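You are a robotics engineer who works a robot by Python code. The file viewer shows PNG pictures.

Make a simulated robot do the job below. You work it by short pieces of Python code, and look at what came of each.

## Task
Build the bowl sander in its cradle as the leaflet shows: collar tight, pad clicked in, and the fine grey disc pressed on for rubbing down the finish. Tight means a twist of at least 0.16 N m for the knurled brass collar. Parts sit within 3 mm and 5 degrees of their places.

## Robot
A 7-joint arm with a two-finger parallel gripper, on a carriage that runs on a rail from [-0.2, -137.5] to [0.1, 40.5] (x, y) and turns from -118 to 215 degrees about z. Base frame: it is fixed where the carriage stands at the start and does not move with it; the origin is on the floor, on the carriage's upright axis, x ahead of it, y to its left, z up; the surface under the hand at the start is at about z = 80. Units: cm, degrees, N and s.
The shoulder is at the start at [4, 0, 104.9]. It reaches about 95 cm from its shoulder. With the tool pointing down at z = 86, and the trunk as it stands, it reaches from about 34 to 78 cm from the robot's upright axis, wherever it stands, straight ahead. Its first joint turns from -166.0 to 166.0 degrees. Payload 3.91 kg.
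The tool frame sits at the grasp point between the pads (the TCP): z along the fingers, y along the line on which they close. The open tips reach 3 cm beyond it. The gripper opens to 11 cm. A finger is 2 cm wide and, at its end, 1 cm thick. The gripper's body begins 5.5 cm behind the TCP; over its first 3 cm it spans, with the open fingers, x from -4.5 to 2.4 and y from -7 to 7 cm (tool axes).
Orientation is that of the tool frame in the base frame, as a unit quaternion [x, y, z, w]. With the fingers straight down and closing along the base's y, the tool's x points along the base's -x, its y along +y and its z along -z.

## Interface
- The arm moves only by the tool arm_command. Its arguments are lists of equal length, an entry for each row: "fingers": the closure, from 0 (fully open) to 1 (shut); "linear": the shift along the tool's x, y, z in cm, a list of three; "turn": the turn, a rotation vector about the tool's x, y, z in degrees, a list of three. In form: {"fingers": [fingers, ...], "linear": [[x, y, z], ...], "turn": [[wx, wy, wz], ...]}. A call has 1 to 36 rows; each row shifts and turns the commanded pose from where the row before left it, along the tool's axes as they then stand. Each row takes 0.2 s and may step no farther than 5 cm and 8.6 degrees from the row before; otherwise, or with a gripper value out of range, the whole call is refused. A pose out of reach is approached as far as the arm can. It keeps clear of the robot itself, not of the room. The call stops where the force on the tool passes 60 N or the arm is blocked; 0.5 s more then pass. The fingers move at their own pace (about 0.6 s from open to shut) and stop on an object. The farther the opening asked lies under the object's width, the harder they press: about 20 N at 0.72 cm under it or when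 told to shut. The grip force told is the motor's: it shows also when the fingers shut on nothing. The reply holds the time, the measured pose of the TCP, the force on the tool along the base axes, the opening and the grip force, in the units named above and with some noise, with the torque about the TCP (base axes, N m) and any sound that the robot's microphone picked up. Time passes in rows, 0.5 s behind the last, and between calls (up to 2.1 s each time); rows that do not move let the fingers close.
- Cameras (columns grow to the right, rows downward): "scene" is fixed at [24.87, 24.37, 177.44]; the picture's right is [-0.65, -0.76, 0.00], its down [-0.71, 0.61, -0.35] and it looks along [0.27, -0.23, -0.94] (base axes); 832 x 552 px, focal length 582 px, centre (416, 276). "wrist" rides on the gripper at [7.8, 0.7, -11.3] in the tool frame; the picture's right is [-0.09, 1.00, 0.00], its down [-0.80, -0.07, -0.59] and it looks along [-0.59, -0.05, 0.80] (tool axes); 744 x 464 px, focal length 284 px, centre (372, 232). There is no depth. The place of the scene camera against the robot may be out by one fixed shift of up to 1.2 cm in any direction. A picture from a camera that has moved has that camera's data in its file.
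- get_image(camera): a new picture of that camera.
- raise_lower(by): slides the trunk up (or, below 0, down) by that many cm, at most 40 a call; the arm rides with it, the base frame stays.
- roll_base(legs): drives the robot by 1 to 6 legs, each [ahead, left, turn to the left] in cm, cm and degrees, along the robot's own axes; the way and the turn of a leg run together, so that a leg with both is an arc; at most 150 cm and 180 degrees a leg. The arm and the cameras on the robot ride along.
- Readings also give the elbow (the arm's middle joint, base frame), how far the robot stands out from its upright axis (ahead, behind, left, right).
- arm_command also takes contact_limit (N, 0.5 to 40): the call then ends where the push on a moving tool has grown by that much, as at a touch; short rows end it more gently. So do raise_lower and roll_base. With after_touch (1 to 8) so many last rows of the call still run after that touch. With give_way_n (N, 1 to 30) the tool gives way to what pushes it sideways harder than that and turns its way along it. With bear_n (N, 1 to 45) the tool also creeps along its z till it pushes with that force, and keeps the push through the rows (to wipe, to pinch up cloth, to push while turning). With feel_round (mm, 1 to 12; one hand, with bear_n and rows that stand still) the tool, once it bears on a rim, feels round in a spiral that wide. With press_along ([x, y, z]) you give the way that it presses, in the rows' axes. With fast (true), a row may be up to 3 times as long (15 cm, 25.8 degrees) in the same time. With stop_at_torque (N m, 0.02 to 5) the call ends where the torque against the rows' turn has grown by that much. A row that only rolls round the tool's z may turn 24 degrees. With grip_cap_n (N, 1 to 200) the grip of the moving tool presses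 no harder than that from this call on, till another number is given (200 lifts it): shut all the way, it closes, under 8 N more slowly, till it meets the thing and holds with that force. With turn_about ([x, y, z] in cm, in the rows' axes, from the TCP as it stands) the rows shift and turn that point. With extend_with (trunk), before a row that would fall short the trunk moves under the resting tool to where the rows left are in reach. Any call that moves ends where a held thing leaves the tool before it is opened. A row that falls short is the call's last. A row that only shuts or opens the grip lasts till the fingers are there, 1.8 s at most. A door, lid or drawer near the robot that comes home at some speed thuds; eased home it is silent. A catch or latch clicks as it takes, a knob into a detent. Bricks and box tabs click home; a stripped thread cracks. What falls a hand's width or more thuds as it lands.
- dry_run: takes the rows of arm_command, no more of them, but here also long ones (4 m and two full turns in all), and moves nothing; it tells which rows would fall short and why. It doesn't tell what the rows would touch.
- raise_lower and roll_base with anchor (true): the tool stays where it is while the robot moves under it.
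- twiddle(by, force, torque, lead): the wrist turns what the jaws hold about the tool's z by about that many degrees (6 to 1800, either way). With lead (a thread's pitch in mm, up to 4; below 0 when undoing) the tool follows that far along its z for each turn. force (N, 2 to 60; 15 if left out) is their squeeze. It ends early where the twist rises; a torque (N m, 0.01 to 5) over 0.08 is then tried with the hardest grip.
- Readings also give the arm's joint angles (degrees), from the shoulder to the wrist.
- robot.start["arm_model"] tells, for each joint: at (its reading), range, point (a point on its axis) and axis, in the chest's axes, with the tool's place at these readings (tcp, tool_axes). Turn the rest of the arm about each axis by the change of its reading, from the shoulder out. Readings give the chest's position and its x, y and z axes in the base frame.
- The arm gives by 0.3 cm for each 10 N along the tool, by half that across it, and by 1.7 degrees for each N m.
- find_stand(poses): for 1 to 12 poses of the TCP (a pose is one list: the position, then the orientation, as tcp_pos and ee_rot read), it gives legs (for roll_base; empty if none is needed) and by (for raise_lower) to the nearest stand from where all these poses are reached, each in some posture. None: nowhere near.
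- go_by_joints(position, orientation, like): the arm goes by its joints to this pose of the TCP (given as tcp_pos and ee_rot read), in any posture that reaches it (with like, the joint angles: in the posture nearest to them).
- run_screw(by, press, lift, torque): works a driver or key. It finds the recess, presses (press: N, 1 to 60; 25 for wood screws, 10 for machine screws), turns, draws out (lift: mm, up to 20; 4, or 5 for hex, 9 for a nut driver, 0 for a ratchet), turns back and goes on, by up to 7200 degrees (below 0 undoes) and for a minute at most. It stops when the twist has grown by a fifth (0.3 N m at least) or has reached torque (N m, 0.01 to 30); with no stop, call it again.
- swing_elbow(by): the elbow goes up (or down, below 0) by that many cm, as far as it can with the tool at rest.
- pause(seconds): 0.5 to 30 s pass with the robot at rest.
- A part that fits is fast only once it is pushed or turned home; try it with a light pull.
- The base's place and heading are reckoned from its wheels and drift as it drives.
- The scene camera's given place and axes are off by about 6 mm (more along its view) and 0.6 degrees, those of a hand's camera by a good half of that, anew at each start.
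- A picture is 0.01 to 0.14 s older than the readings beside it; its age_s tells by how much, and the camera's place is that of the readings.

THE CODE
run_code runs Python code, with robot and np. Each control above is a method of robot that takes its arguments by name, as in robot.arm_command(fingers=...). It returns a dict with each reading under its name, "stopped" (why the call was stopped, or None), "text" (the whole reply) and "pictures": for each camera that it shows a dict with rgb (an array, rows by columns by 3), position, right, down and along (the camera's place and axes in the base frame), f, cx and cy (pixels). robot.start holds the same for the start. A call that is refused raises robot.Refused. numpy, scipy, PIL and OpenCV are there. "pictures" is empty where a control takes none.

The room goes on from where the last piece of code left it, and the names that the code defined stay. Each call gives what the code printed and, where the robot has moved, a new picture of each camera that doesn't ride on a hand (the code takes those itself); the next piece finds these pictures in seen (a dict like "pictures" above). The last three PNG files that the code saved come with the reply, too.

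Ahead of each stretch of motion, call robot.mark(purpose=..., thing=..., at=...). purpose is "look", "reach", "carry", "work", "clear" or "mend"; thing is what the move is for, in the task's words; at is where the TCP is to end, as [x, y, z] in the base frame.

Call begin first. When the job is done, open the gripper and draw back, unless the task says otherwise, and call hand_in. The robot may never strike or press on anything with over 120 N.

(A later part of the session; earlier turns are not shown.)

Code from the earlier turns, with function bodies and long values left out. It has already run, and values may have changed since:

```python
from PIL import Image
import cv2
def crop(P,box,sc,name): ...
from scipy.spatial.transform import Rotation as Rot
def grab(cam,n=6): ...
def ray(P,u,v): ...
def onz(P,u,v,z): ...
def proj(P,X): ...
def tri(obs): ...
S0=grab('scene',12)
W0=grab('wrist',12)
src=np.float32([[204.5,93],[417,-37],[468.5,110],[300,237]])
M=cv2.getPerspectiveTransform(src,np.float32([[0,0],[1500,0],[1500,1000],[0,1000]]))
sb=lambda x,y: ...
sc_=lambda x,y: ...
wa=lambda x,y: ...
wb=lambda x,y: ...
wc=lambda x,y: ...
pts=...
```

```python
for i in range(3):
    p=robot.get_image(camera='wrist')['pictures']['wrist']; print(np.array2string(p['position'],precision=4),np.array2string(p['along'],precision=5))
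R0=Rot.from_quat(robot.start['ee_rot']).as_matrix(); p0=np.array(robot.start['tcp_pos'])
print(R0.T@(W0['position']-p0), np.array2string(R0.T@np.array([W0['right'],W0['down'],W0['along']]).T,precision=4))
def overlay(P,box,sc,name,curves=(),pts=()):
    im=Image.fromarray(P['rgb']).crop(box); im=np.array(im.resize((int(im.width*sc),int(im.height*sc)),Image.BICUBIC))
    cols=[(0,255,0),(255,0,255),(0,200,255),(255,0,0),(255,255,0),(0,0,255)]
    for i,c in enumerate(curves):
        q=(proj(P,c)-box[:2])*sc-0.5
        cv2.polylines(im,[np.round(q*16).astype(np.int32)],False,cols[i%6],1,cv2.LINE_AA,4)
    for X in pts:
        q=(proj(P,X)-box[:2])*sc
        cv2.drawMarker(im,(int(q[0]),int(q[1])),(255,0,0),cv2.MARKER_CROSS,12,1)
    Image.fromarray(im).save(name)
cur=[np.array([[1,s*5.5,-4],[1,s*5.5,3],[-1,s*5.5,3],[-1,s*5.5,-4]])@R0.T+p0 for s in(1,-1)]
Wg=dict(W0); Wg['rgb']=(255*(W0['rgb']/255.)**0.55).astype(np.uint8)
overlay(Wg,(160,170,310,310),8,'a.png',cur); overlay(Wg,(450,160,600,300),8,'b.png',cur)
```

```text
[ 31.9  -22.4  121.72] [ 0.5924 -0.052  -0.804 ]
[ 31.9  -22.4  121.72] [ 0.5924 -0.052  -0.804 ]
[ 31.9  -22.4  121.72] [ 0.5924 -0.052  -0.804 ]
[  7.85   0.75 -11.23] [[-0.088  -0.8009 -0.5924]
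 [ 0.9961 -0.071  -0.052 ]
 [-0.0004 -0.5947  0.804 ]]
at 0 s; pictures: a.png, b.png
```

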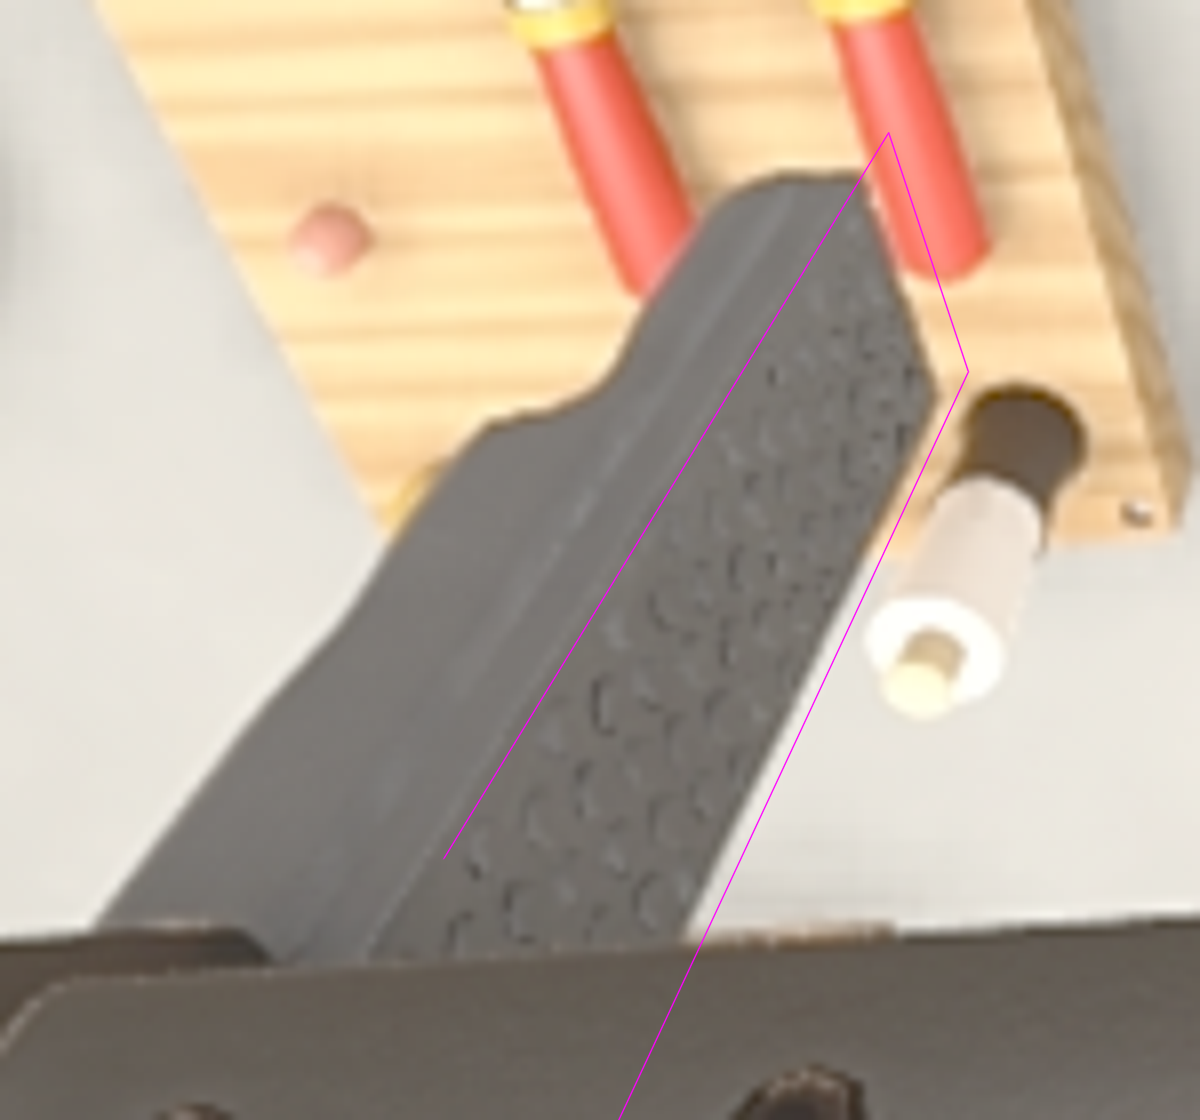

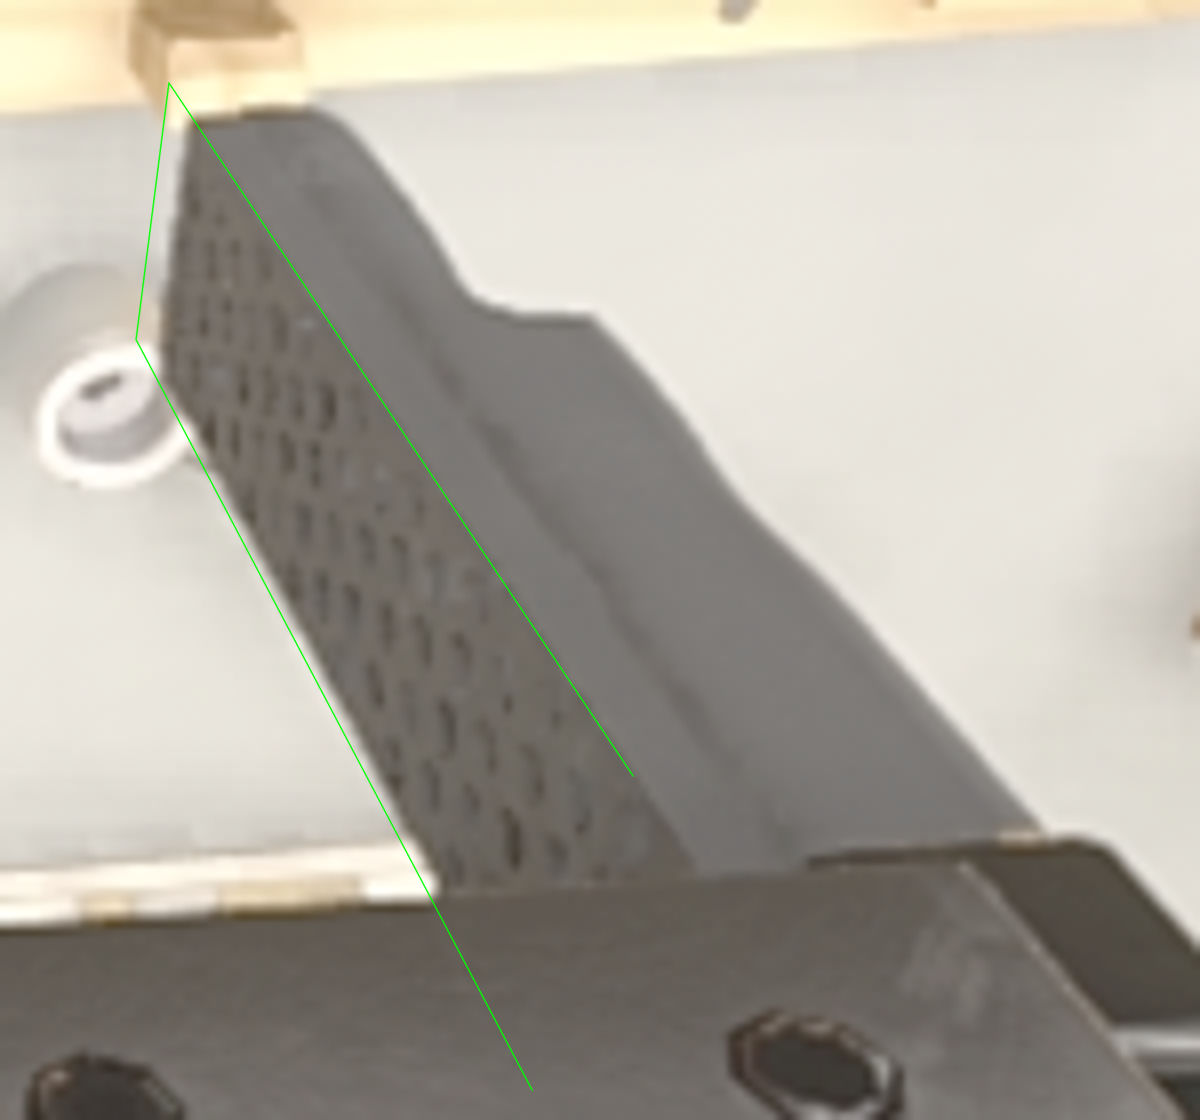

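```python
from scipy.spatial.transform import Slerp
from scipy.interpolate import PchipInterpolator
def RH(h):
    a=np.radians(h); x=np.array([np.cos(a),np.sin(a),0]); z=np.array([0,0,-1.]); return np.array([x,np.cross(z,x),z]).T
st={'p':p0.copy(),'R':R0.copy(),'f':0.0,'r':robot.start}
def head_of(R): return np.degrees(np.arctan2(R[1,0],R[0,0]))%360
def upd(r,show=True):
    st['p']=np.array(r['tcp_pos'],float); st['R']=Rot.from_quat(r['ee_rot']).as_matrix(); st['r']=r
    if show:
        print('\n'.join(l for l in r['text'].split('\n') if not l.startswith(('elbow','trunk tr','robot x','stands','chest'))))
        print('heading %.2f'%head_of(st['R']),'z axis',np.array2string(st['R'][:,2],precision=4),'stopped',r['stopped'])
    return r
def wf(w): return float(np.clip(1-w/11.0,0,1))
def rows_from(poses,fs):
    p,R=st['p'],st['R'];L=[];T=[]
    for q,Q in poses:
        L.append((R.T@(q-p)).tolist());T.append(Rot.from_matrix(R.T@Q).as_rotvec(degrees=True).tolist());p,R=q,Q
    return dict(fingers=[float(f) for f in fs],linear=L,turn=T)
def plan(wps,f=None,v=3.0,w=7.5,fspan=(0,1),nmin=2):
    # wps: (x,y,z,heading); a smooth path through them, eased at both ends
    h0=head_of(st['R']); h0+=360*round((wps[0][3]-h0)/360)
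    K=np.array([[*st['p'],h0]]+[list(a) for a in wps],float)
    d=np.maximum(np.maximum(np.linalg.norm(np.diff(K[:,:3],axis=0),axis=1)/v,abs(np.diff(K[:,3]))/w),1e-3)
    s=np.r_[0,np.cumsum(d)]; I=PchipInterpolator(s,K)
    ss=np.linspace(0,s[-1],600);D=I(ss)
    c=np.r_[0,np.cumsum(np.maximum(np.linalg.norm(np.diff(D[:,:3],axis=0),axis=1)/v,abs(np.diff(D[:,3]))/w)+1e-9)]
    n=max(nmin,int(np.ceil(c[-1]+1.2))); wt=np.ones(n)
    if n>2: wt[0]=wt[-1]=.45
    u=np.cumsum(wt)/wt.sum(); Q=I(np.interp(u*c[-1],c,ss))
    E=Rot.from_matrix(st['R']@RH(h0).T).as_rotvec()
    poses=[(q[:3],Rot.from_rotvec(E*(1-a)).as_matrix()@RH(q[3])) for q,a in zip(Q,u)]
    f1=st['f'] if f is None else f
    fs=st['f']+(f1-st['f'])*np.clip((u-fspan[0])/(fspan[1]-fspan[0]),0,1)
    return rows_from(poses,fs)
def go(wps,f=None,v=3.0,w=7.5,fspan=(0,1),nmin=2,**kw):
    rows=plan(wps,f,v,w,fspan,nmin); r=robot.arm_command(**rows,**kw); st['f']=rows['fingers'][-1]; return upd(r)
def wshot(n=8):
    P=grab('wrist',n); P['tp']=st['p'].copy(); P['tR']=st['R'].copy(); P['gw']=st['r']['grip_width']
    print('cam in tool',np.array2string(P['tR'].T@(P['position']-P['tp']),precision=3)); return P
W0['tp']=p0;W0['tR']=R0;W0['gw']=11.0
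print(robot.dry_run(**plan([(51,-11,102,205),(63.5,-2,92,230.7),(63.5,-2,84,230.7)]))['text'])
robot.mark(purpose='reach',thing='sander handle',at=[63.5,-2,83.6])
go([(51,-11,102,205)],f=wf(8.5))
W1=wshot(); crop(W1,(0,0,744,464),2,'a.png')
```

```text
every row is in reach
clock: 2.4
tcp_pos: [50.97, -11.08, 101.96]
ee_rot: [-0.217, 0.976, 0.002, 0.002]
contact_force: [-0.3, 0.8, -0.3]
wrist_torque: [0.02, 0.0, 0.0]
grip_width: 8.38
grip_force: 0.0
joint angles: [16.2, 19.5, 3.5, 104.5, -1.2, 55.9, -37.2]
joints allow a turn about the tool's z of: [260.0, -190.0]
heading 205.07 z axis [ 0.003   0.0048 -1.    ] stopped None
cam in tool [  7.943   0.662 -11.336]
at 2 s; pictures: scene, a.png
```

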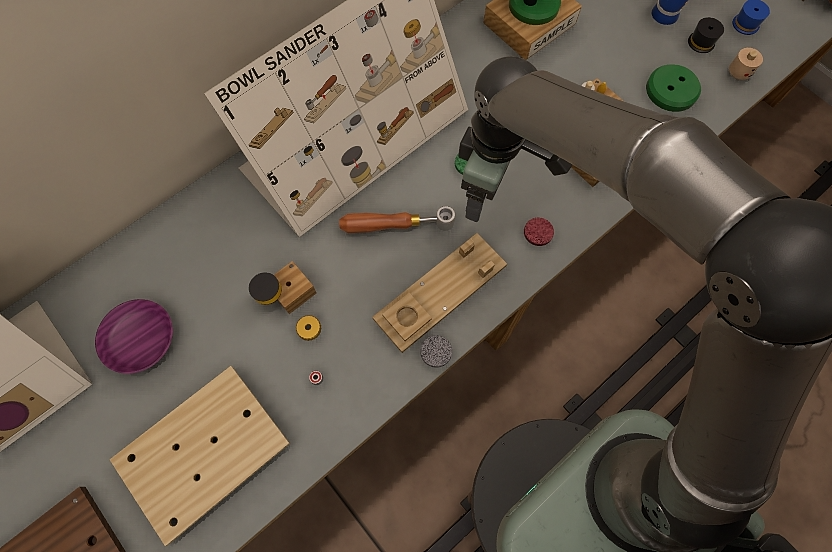

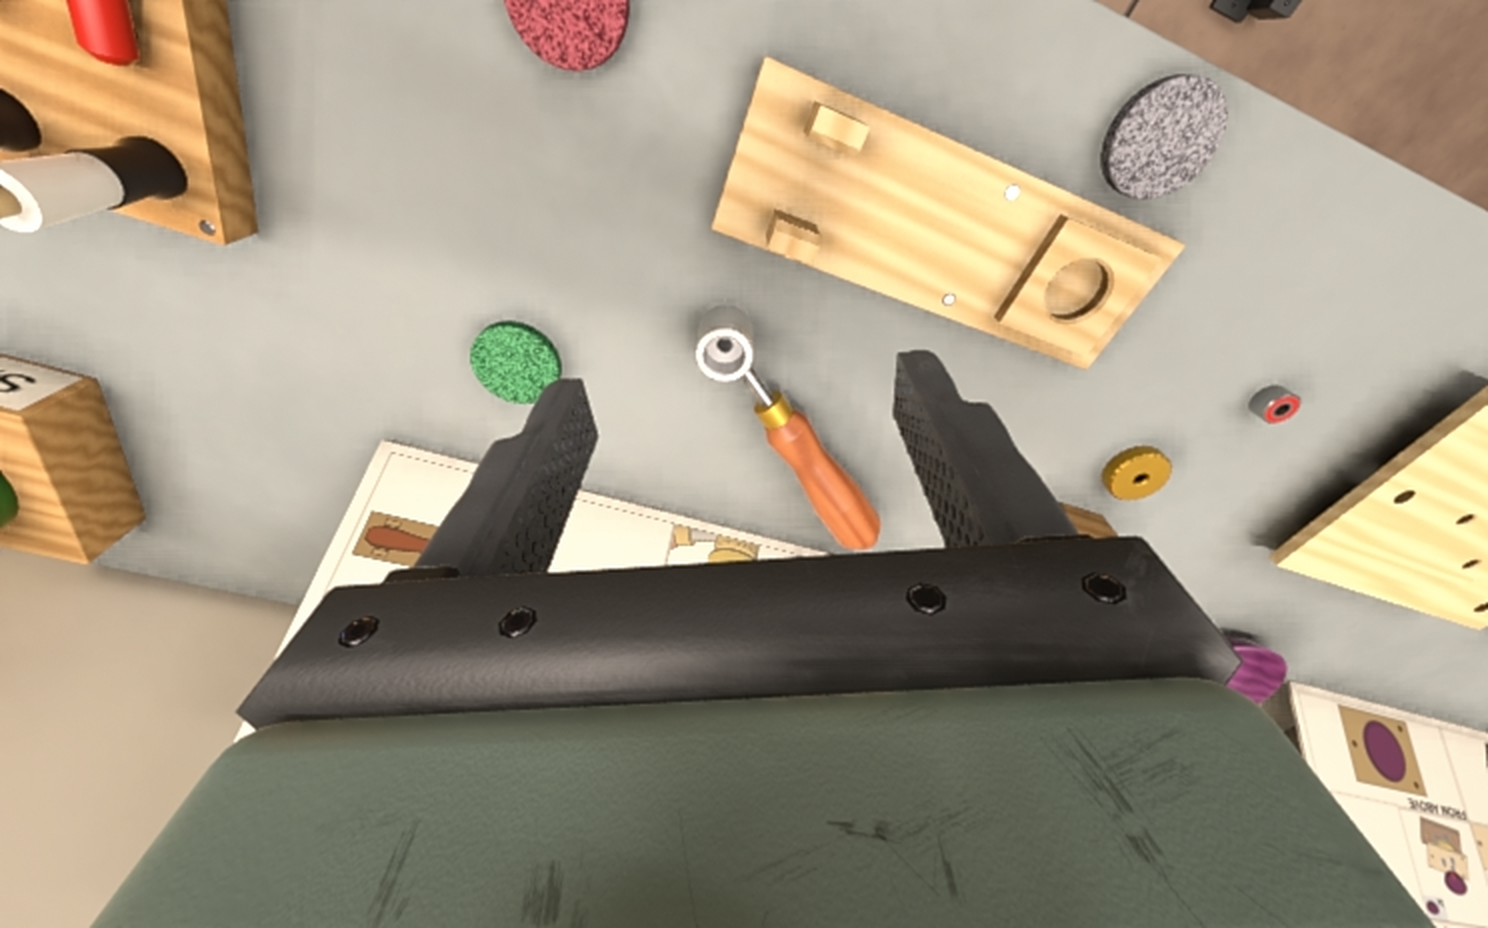

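```python
def camR(P):
    M=np.array([P['right'],P['down'],P['along']]).T; U,_,V=np.linalg.svd(M); return U@V
Rct=R0.T@camR(W0); tct=R0.T@(W0['position']-np.array([39.78,-23.04,110.45])); print(tct)
def toolpose(P):
    R=camR(P)@Rct.T; return np.array(P['position'])-R@tct,R
p,R=toolpose(W1); print(p,head_of(R),np.array2string(R[:,2],precision=4))
print(st['r']['ee_rot'],st['r']['joint angles'],st['r']['chest position'],st['r']['robot x, y, heading'])
AM=robot.start['arm_model']
def fk(q):
    p=np.array(AM['tcp']);R=np.array(AM['tool_axes']).T
    for i in range(6,-1,-1):
        a=np.array(AM['axis'][i]);a=a/np.linalg.norm(a);Q=Rot.from_rotvec(a*np.radians(q[i]-AM['at'][i])).as_matrix();c=np.array(AM['point'][i])
        p=c+Q@(p-c);R=Q@R
    return p+[0,0,104.9],R
p,R=fk(st['r']['joint angles']); print(p,head_of(R),np.array2string(R[:,2],precision=4))
crop(W1,(345,20,620,195),5,'a.png'); crop(W1,(335,145,455,285),8,'b.png'); crop(W1,(530,175,744,320),6,'c.png')
```

```text
[  7.88   0.64 -11.27]
[ 50.92 -11.12 102.03] 204.9749796893277 [ 0.0038  0.0025 -1.    ]
[-0.217, 0.976, 0.002, 0.002] [16.2, 19.5, 3.5, 104.5, -1.2, 55.9, -37.2] [0.02, -0.01, 104.9] [-0.16, 0.01, 0.2]
[ 50.96 -11.07 101.99] 204.96149361057945 [ 0.003   0.0024 -1.    ]
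at 2 s; pictures: a.png, b.png, c.png
```

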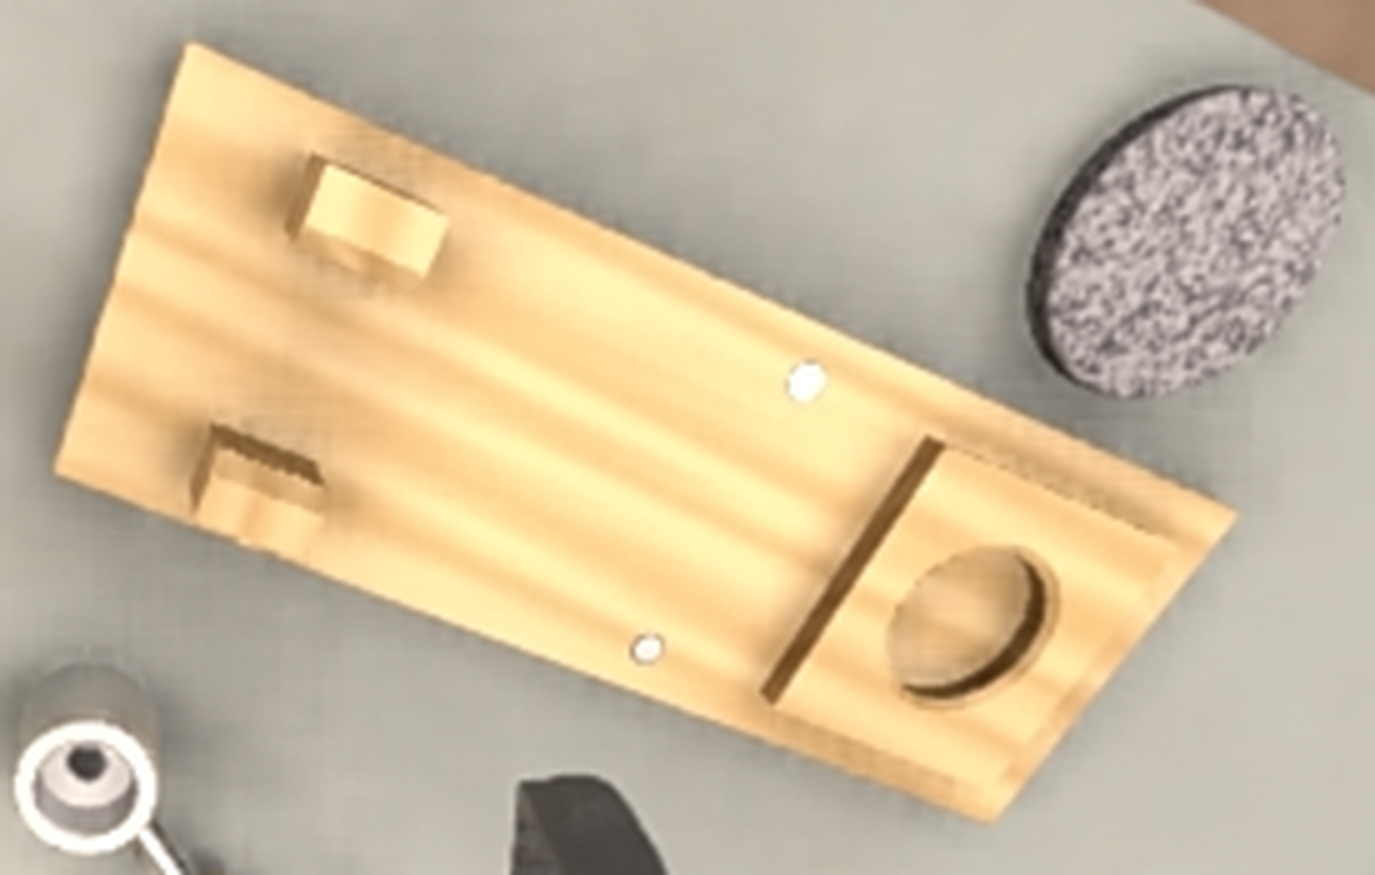

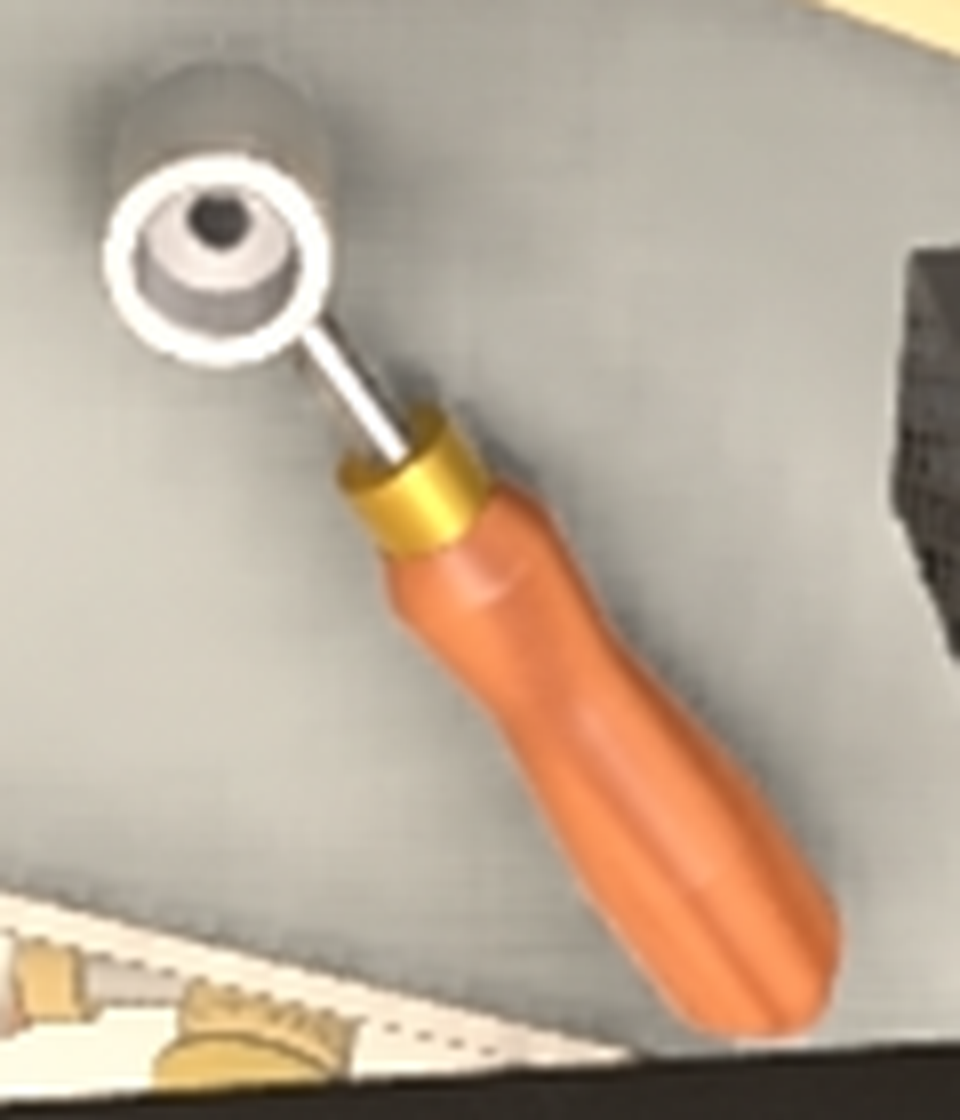

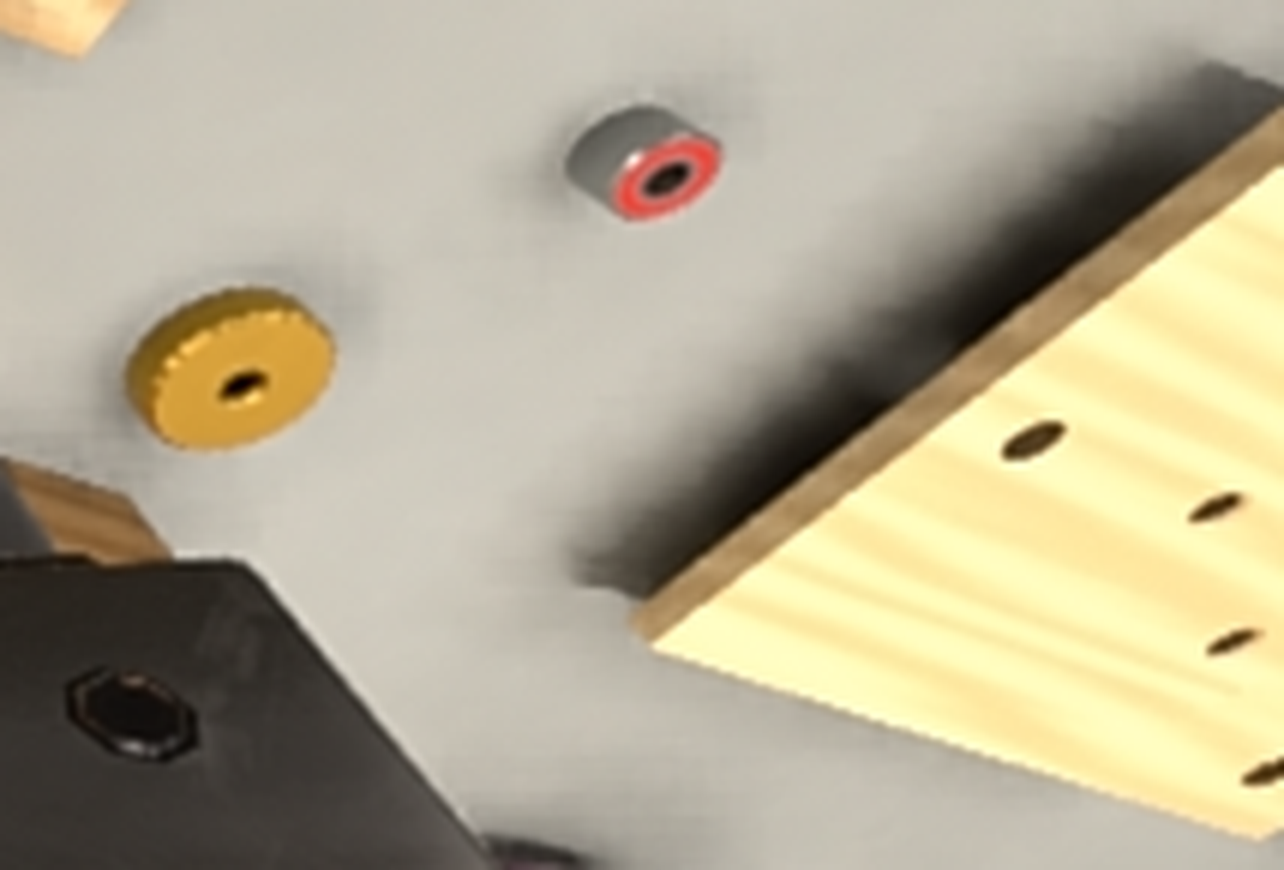

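```python
from scipy.optimize import least_squares
OBS=[]  # (view,name,u,v,sigma)
V={'S':S0,'W0':W0,'W1':W1}
for k,(a,b) in pts.items():
    sg=0.3 if k in('scrN','scrF','bear','collar','sthole','head') else 0.6
    OBS+= [('S',k,*a,sg),('W0',k,*b,sg)]
def add(view,box,sc,d,sg=0.5):
    for k,(x,y) in d.items(): OBS.append((view,k,box[0]+x/sc,box[1]+y/sc,0.3 if k in('scrN','scrF','bear','collar','sthole','head') else sg))
add('W1',(345,20),5,dict(scrN=(806,382),scrF=(647,649),cNm=(190,40),cFm=(53,471),cNp=(1239,513),cFp=(992,825),bNm=(946,444),bFm=(773,705),rec=(973,627),grey=(1192,246)),0.6)
add('W1',(335,145),8,dict(head=(218,260)))
add('W1',(530,175),6,dict(bear=(666,178),collar=(243,385)))
add('W1',(0,0),2,dict(green=(515,364)),0.6)
FING=[('W0',(160+864/8,170+174/8),1,-1),('W0',(160+937/8,170+392/8),-1,-1),('W0',(450+190/8,160+120/8),1,1),('W0',(450+159/8,160+362/8),-1,1)]
CAL={'x':np.zeros(14)}
def corr(P,x=None):
    x=CAL['x'] if x is None else x
    Q=dict(P)
    if P['f']>400:
        R=Rot.from_rotvec(np.radians(x[9:12])).as_matrix()@camR(P); Q['position']=np.array(P['position'])+x[6:9]; Q['f']=P['f']*(1+x[13]/100)
    else:
        p,Rt=toolpose(P); R=Rt@Rot.from_rotvec(np.radians(x[3:6])).as_matrix()@Rct; Q['position']=p+Rt@(tct+x[:3]); Q['f']=P['f']*(1+x[12]/100)
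    Q['right'],Q['down'],Q['along']=R.T
    return Q
def bundle(extra=None,sf=0.3,show=True):
    names=sorted({o[1] for o in OBS if sum(q[1]==o[1] for q in OBS)>1})
    ob=[o for o in OBS if o[1] in names]
    X0=[tri([(V[o[0]],o[2],o[3]) for o in ob if o[1]==n])[0] for n in names]
    def res(z):
        x=z[:14];X=dict(zip(names,z[16:].reshape(-1,3)));C={k:corr(P,x) for k,P in V.items()}
        r=[(proj(C[o[0]],X[o[1]])-o[2:4])/o[4] for o in ob]
        for vw,uv,sx,sy in FING:
            p,R=toolpose(V[vw]); r.append((proj(C[vw],p+R@[sx*z[14],sy*V[vw]['gw']/2,z[15]])-uv)/0.7)
        r.append(x/np.array([.25]*3+[.3]*3+[.9]*3+[.5]*3+[sf,sf])); r.append([(z[14]-1)/.2,(z[15]-3)/.3])
        zs=np.array([X[n][2] for n in('cFm','cNm','cNp','cFp')]); r.append((zs-zs.mean())/0.03)
        if extra: r.append(extra(X,C))
        return np.concatenate(r)
    s=least_squares(res,np.r_[CAL['x'],1,3,np.ravel(X0)],loss='soft_l1')
    CAL['x']=s.x[:14]; X=dict(zip(names,s.x[16:].reshape(-1,3))); sd=np.sqrt(np.diag(np.linalg.inv(s.jac.T@s.jac)))
    if show:
        print('cal',s.x[:16]);print('sd ',sd[:16]);print('cost',s.cost,len(s.fun))
        for i,n in enumerate(names): print(n,X[n],sd[16+3*i:19+3*i],[(o[0],np.round(s.fun[2*j:2*j+2]*o[4],1).tolist()) for j,o in enumerate(ob) if o[1]==n])
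    return X
X=bundle()
```

```text
cal [-0.1   0.15  0.17  0.07 -0.02  0.02  0.25  0.23 -0.43  0.02 -0.01  0.07  0.09  0.04  0.91  2.58]
sd  [0.06 0.04 0.29 0.1  0.18 0.14 0.56 0.56 0.53 0.3  0.34 0.17 0.3  0.29 0.02 0.3 ]
cost 7.605656648685168 148
bFm [50.63  4.32 82.39] [0.07 0.11 0.39] [('S', [0.1, 0.3]), ('W0', [-0.2, 0.3]), ('W1', [0.1, -0.0])]
bNm [44.7   4.37 82.33] [0.06 0.1  0.37] [('S', [-0.1, -0.2]), ('W0', [-0.2, -0.3]), ('W1', [0.2, 0.1])]
bNp [44.73 10.32 82.31] [0.08 0.13 0.38] [('S', [-0.1, -0.2]), ('W0', [0.0, -0.2])]
bear [49.63 25.41 81.65] [0.06 0.16 0.38] [('S', [0.0, 0.1]), ('W0', [0.0, 0.1]), ('W1', [-0.0, -0.0])]
cFm [ 51.64 -12.58  81.38] [0.09 0.07 0.36] [('S', [-0.0, -0.4]), ('W0', [-0.4, -0.3]), ('W1', [0.4, 0.1])]
cFp [51.66 11.88 81.38] [0.07 0.12 0.36] [('S', [-0.4, -0.3]), ('W0', [-0.2, -0.1]), ('W1', [0.2, -0.2])]
cNm [ 43.73 -12.6   81.38] [0.07 0.06 0.36] [('S', [0.1, 0.1]), ('W0', [0.4, -0.3]), ('W1', [-0.3, 0.1])]
cNp [43.73 11.8  81.38] [0.06 0.12 0.36] [('S', [-0.2, -0.6]), ('W0', [0.0, -0.2]), ('W1', [0.1, -0.0])]
collar [57.34 21.19 81.49] [0.08 0.15 0.39] [('S', [0.1, 0.0]), ('W0', [0.1, -0.1]), ('W1', [-0.1, 0.1])]
green [ 63.57 -21.59  81.09] [0.22 0.12 0.47] [('S', [0.2, 0.2]), ('W0', [-0.2, -0.3]), ('W1', [0.0, 0.4])]
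grey [40.06  7.26 81.06] [0.06 0.11 0.37] [('S', [0.3, 0.2]), ('W0', [-0.5, 0.0]), ('W1', [0.4, 0.3])]
head [57.25 -9.89 83.76] [0.09 0.05 0.37] [('S', [0.0, 0.1]), ('W0', [-0.1, 0.1]), ('W1', [0.0, 0.0])]
pad [65.6  22.78 87.09] [0.15 0.19 0.41] [('S', [0.1, 0.2]), ('W0', [-0.1, 0.2])]
rec [47.61  7.39 82.35] [0.06 0.11 0.38] [('S', [-0.0, 0.0]), ('W0', [0.1, 0.1]), ('W1', [-0.1, -0.1])]
red [ 44.7  -21.56  80.84] [0.13 0.09 0.46] [('S', [-0.1, -0.1]), ('W0', [0.0, -0.1])]
sFm [67.53 16.27 84.42] [0.15 0.17 0.42] [('S', [-0.0, -0.0]), ('W0', [0.0, -0.0])]
sNm [61.63 16.31 84.22] [0.13 0.16 0.41] [('S', [-0.1, -0.2]), ('W0', [0.0, -0.2])]
sNm0 [61.66 16.24 80.53] [0.13 0.16 0.42] [('S', [-0.0, -0.0]), ('W0', [0.0, -0.0])]
sNp [61.62 22.23 84.18] [0.13 0.18 0.41] [('S', [-0.0, -0.0]), ('W0', [0.0, -0.0])]
sNp0 [61.64 22.25 80.43] [0.13 0.18 0.43] [('S', [-0.0, -0.1]), ('W0', [0.0, -0.1])]
scrF [50.69  1.36 81.44] [0.05 0.07 0.37] [('S', [-0.1, -0.0]), ('W0', [-0.0, 0.1]), ('W1', [0.0, -0.1])]
scrN [44.71  1.37 81.39] [0.05 0.07 0.36] [('S', [-0.0, 0.1]), ('W0', [0.2, 0.2]), ('W1', [-0.1, -0.1])]
sthole [64.61 19.28 84.3 ] [0.11 0.15 0.4 ] [('S', [0.0, 0.0]), ('W0', [-0.0, 0.0])]
at 2 s; pictures: none, as the robot has not moved
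```

```python
import inspect
def bundle(extra=None,sf=0.15,show=True):
    names=sorted({o[1] for o in OBS if sum(q[1]==o[1] for q in OBS)>1})
    ob=[o for o in OBS if o[1] in names]
    X0=[tri([(corr(V[o[0]]),o[2],o[3]) for o in ob if o[1]==n])[0] for n in names]
    def res(z):
        x=z[:14];X=dict(zip(names,z[16:].reshape(-1,3)));C={k:corr(P,x) for k,P in V.items()}
        r=[(proj(C[o[0]],X[o[1]])-o[2:4])/o[4] for o in ob]
        for vw,uv,sx,sy in FING:
            p,R=toolpose(V[vw]); r.append((proj(C[vw],p+R@[sx*z[14],sy*V[vw]['gw']/2,z[15]])-uv)/0.7)
        r.append(x/np.array([.25,.25,1]+[.3]*3+[.9]*3+[.5]*3+[sf,sf])); r.append([(z[14]-1)/.2,(z[15]-3)/.01])
        zs=np.array([X[n][2] for n in('cFm','cNm','cNp','cFp')]); r.append((zs-zs.mean())/0.03)
        if extra: r.append(extra(X,C))
        return np.concatenate(r)
    s=least_squares(res,np.r_[CAL['x'],1,3,np.ravel(X0)],loss='soft_l1')
    CAL['x']=s.x[:14]; X=dict(zip(names,s.x[16:].reshape(-1,3))); sd=np.sqrt(np.diag(np.linalg.inv(s.jac.T@s.jac)))
    print('cal',s.x[:16]);print('sd ',sd[:16]);print('cost',s.cost,len(s.fun))
    for i,n in enumerate(names):
        if show is True or n in show: print(n,X[n],sd[16+3*i:19+3*i],[(o[0],np.round(s.fun[2*j:2*j+2]*o[4],1).tolist()) for j,o in enumerate(ob) if o[1]==n])
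    return X
X=bundle(show=['head','rec','cNm','sNm0','bear','collar','pad','grey'])
def handle_axis(P,box,z,h):
    C=corr(P); im=cv2.resize(P['rgb'][box[1]:box[3],box[0]:box[2]],None,fx=4,fy=4,interpolation=cv2.INTER_CUBIC).astype(float)
    m=((im[...,0]-im[...,2])/(im[...,0]+1)>0.38).astype(np.uint8)
    n,lab,stt,_=cv2.connectedComponentsWithStats(m); m=lab==1+np.argmax(stt[1:,4])
    c=max(cv2.findContours(m.astype(np.uint8),cv2.RETR_EXTERNAL,cv2.CHAIN_APPROX_NONE)[0],key=len)[:,0]
    Q=np.array([onz(C,box[0]+(u+.5)/4,box[1]+(v+.5)/4,z) for u,v in c])[:,:2]-h[:2]
    d=Q.mean(0);d/=np.linalg.norm(d);nn=np.array([-d[1],d[0]]);s=Q@d;t=Q@nn;out=[]
    for a in np.arange(5,20,1.):
        k=abs(s-a)<.25
        if (k&(t>0)).any() and (k&(t<0)).any():
            hi=t[k&(t>0)].mean();lo=t[k&(t<0)].mean();out.append((a,(hi+lo)/2,hi-lo))
    out=np.array(out);k=(out[:,0]>6.5)&(out[:,0]<17.5);pf=np.polyfit(out[k,0],out[k,1],1)
    print('dir',np.degrees(np.arctan2(d[1],d[0])+pf[0]),'offset at head',pf[1],'len',s.min(),s.max(),'neck',h[:2]+d*10+nn*np.polyval(pf,10));print(out.T[[0,2]])
for z in(81.6,81.9):
    handle_axis(S0,(330,200,425,245),z,X['head']); handle_axis(W1,(370,190,445,276),z,X['head'])
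```

```text
cal [-0.11  0.15  0.61  0.08 -0.03  0.03  0.28  0.22 -0.82  0.03  0.01  0.07  0.02  0.02  0.91  3.  ]
sd  [0.06 0.04 0.06 0.09 0.18 0.13 0.56 0.55 0.46 0.3  0.34 0.17 0.15 0.15 0.02 0.01]
cost 7.111916495948974 148
bear [49.63 25.42 81.22] [0.06 0.16 0.22] [('S', [0.1, 0.1]), ('W0', [0.0, 0.1]), ('W1', [-0.0, -0.0])]
cNm [ 43.73 -12.6   80.95] [0.07 0.06 0.2 ] [('S', [0.1, 0.1]), ('W0', [0.4, -0.3]), ('W1', [-0.3, 0.1])]
collar [57.34 21.21 81.06] [0.08 0.15 0.23] [('S', [0.1, 0.0]), ('W0', [0.1, -0.1]), ('W1', [-0.1, 0.1])]
grey [40.07  7.27 80.63] [0.06 0.11 0.22] [('S', [0.3, 0.2]), ('W0', [-0.5, 0.0]), ('W1', [0.4, 0.3])]
head [57.26 -9.89 83.34] [0.09 0.05 0.21] [('S', [0.0, 0.1]), ('W0', [-0.1, 0.1]), ('W1', [0.0, 0.0])]
pad [65.61 22.8  86.66] [0.15 0.19 0.26] [('S', [0.1, 0.2]), ('W0', [-0.1, 0.2])]
rec [47.62  7.4  81.92] [0.06 0.11 0.22] [('S', [-0.0, 0.0]), ('W0', [0.1, 0.1]), ('W1', [-0.1, -0.1])]
sNm0 [61.67 16.25 80.1 ] [0.13 0.16 0.28] [('S', [-0.0, -0.0]), ('W0', [0.0, -0.0])]
dir 52.52857815872623 offset at head 0.02424983189776326 len 4.302282133516223 19.297849943315427 neck [63.32 -1.94]
[[ 5.    6.    7.    8.    9.   10.   11.   12.   13.   14.   15.   16.   17.   18.   19.  ]
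 [ 1.77  2.53  3.26  3.29  2.98  2.9   3.22  3.4   3.71  3.96  4.06  4.07  4.03  3.57  1.86]]
dir 52.613063631447424 offset at head -0.023674580821934944 len 4.388429899183649 20.14969936996559 neck [63.35 -1.96]
[[ 5.    6.    7.    8.    9.   10.   11.   12.   13.   14.   15.   16.   17.   18.   19.  ]
 [ 1.16  2.21  2.87  2.99  2.8   2.63  2.77  3.05  3.32  3.57  3.68  3.68  3.67  3.52  2.84]]
dir 52.528046713988275 offset at head 0.17098847142355877 len 4.320020364416652 19.263821250432766 neck [63.21 -1.86]
[[ 5.    6.    7.    8.    9.   10.   11.   12.   13.   14.   15.   16.   17.   18.   19.  ]
 [ 1.66  2.52  3.25  3.28  2.98  2.89  3.21  3.39  3.71  3.95  4.04  4.06  4.01  3.52  1.61]]
dir 52.618901031680515 offset at head 0.055279841906630774 len 4.2409188105282585 19.843231163613794 neck [63.29 -1.91]
[[ 5.    6.    7.    8.    9.   10.   11.   12.   13.   14.   15.   16.   17.   18.   19.  ]
 [ 1.25  2.26  2.93  2.93  2.74  2.61  2.79  3.09  3.35  3.58  3.65  3.64  3.63  3.39  2.37]]
at 2 s; pictures: none, as the robot has not moved
```

```python
def sync():
    P=robot.get_image(camera='wrist')['pictures']['wrist']; st['p'],st['R']=toolpose(P)
_upd=upd
def upd(r,show=True):
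    st['r']=r; sync()
    if show:
        print('\n'.join(l for l in r['text'].split('\n') if not l.startswith(('elbow','trunk tr','robot x','stands','chest'))))
        print('>> pose',st['p'],'heading %.2f'%head_of(st['R']),'z axis',np.array2string(st['R'][:,2],precision=4),'stopped',r['stopped'])
    return r
def wshot(n=8):
    P=grab('wrist',n); P['gw']=st['r']['grip_width']; return P
sync()
go([(63.15,-2.2,89.5,232.6)],f=wf(5.5))
W2=wshot(); V['W2']=W2; crop(W2,(0,0,744,464),2,'a.png')
```

```text
clock: 4.5
tcp_pos: [63.25, -2.0, 89.36]
ee_rot: [-0.443, 0.897, -0.002, -0.003]
contact_force: [-0.4, -0.9, -0.5]
wrist_torque: [0.0, -0.05, -0.02]
grip_width: 5.66
grip_force: 0.1
joint angles: [7.9, 44.2, 9.3, 85.4, -8.8, 51.4, -48.2]
joints allow a turn about the tool's z of: [260.0, -150.0]
>> pose [63.11 -1.93 89.53] heading 232.60 z axis [-0.0033 -0.0085 -1.    ] stopped None
at 5 s; pictures: scene, a.png
```

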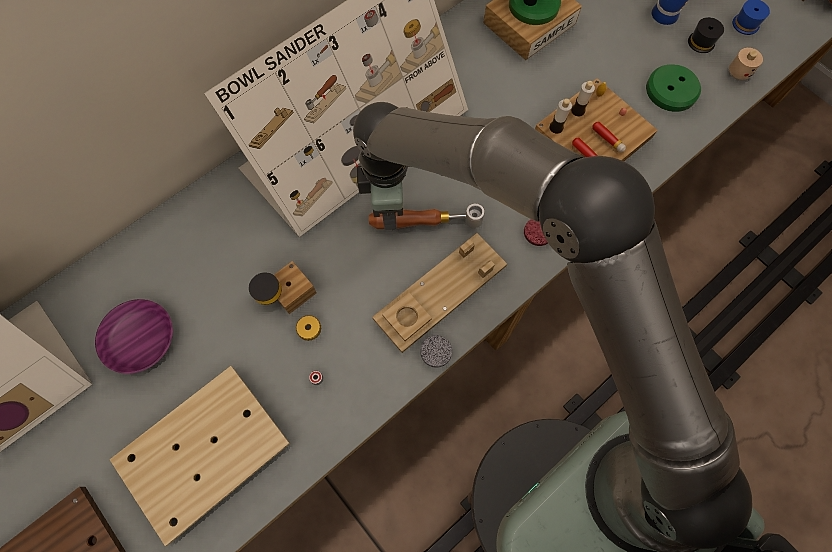

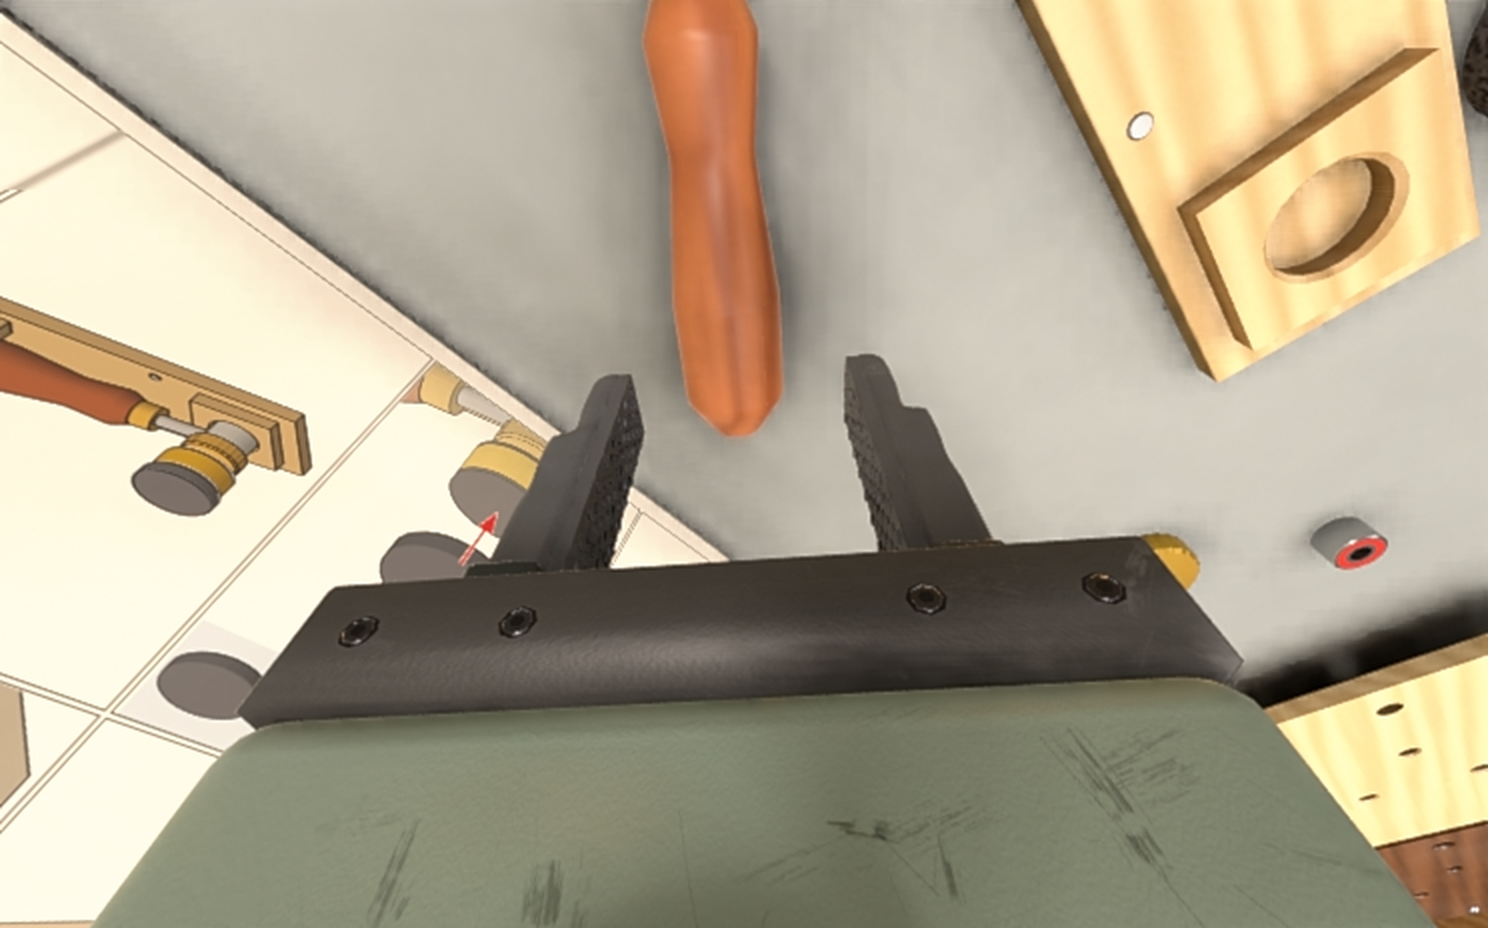

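```python
p,R=fk(st['r']['joint angles']); print(p,head_of(R),np.array2string(R[:,2],precision=4)); print(st['r']['text'])
S2=grab('scene',10)
d=np.abs(S2['rgb'].astype(float)-S0['rgb']*(np.median(S2['rgb'])/np.median(S0['rgb']))).max(2)
Image.fromarray(np.clip(d*4,0,255).astype(np.uint8)).resize((1248,828)).save('a.png')
crop(S2,(350,170,520,290),8,'b.png'); crop(W2,(530,0,744,300),5,'c.png')
```

```text
[63.18 -1.96 89.34] 232.5397501233715 [-0.0052 -0.0069 -1.    ]
clock: 4.5
tcp_pos: [63.25, -2.0, 89.36]
ee_rot: [-0.443, 0.897, -0.002, -0.003]
contact_force: [-0.4, -0.9, -0.5]
wrist_torque: [0.0, -0.05, -0.02]
grip_width: 5.66
grip_force: 0.1
joint angles: [7.9, 44.2, 9.3, 85.4, -8.8, 51.4, -48.2]
elbow: [32.83, -3.42, 129.48]
joints allow a turn about the tool's z of: [260.0, -150.0]
trunk travel left (down, up): [-49.4, 9.6]
robot x, y, heading: [-0.16, 0.01, 0.2]
stands out: [69.2, 20.9, 61.5, 158.5]
chest position: [-0.0, -0.02, 104.9]
chest axes: [[1.0, 0.0, 0.0001], [0.0, 1.0, 0.0], [-0.0001, 0.0, 1.0]]
at 5 s; pictures: a.png, b.png, c.png
```

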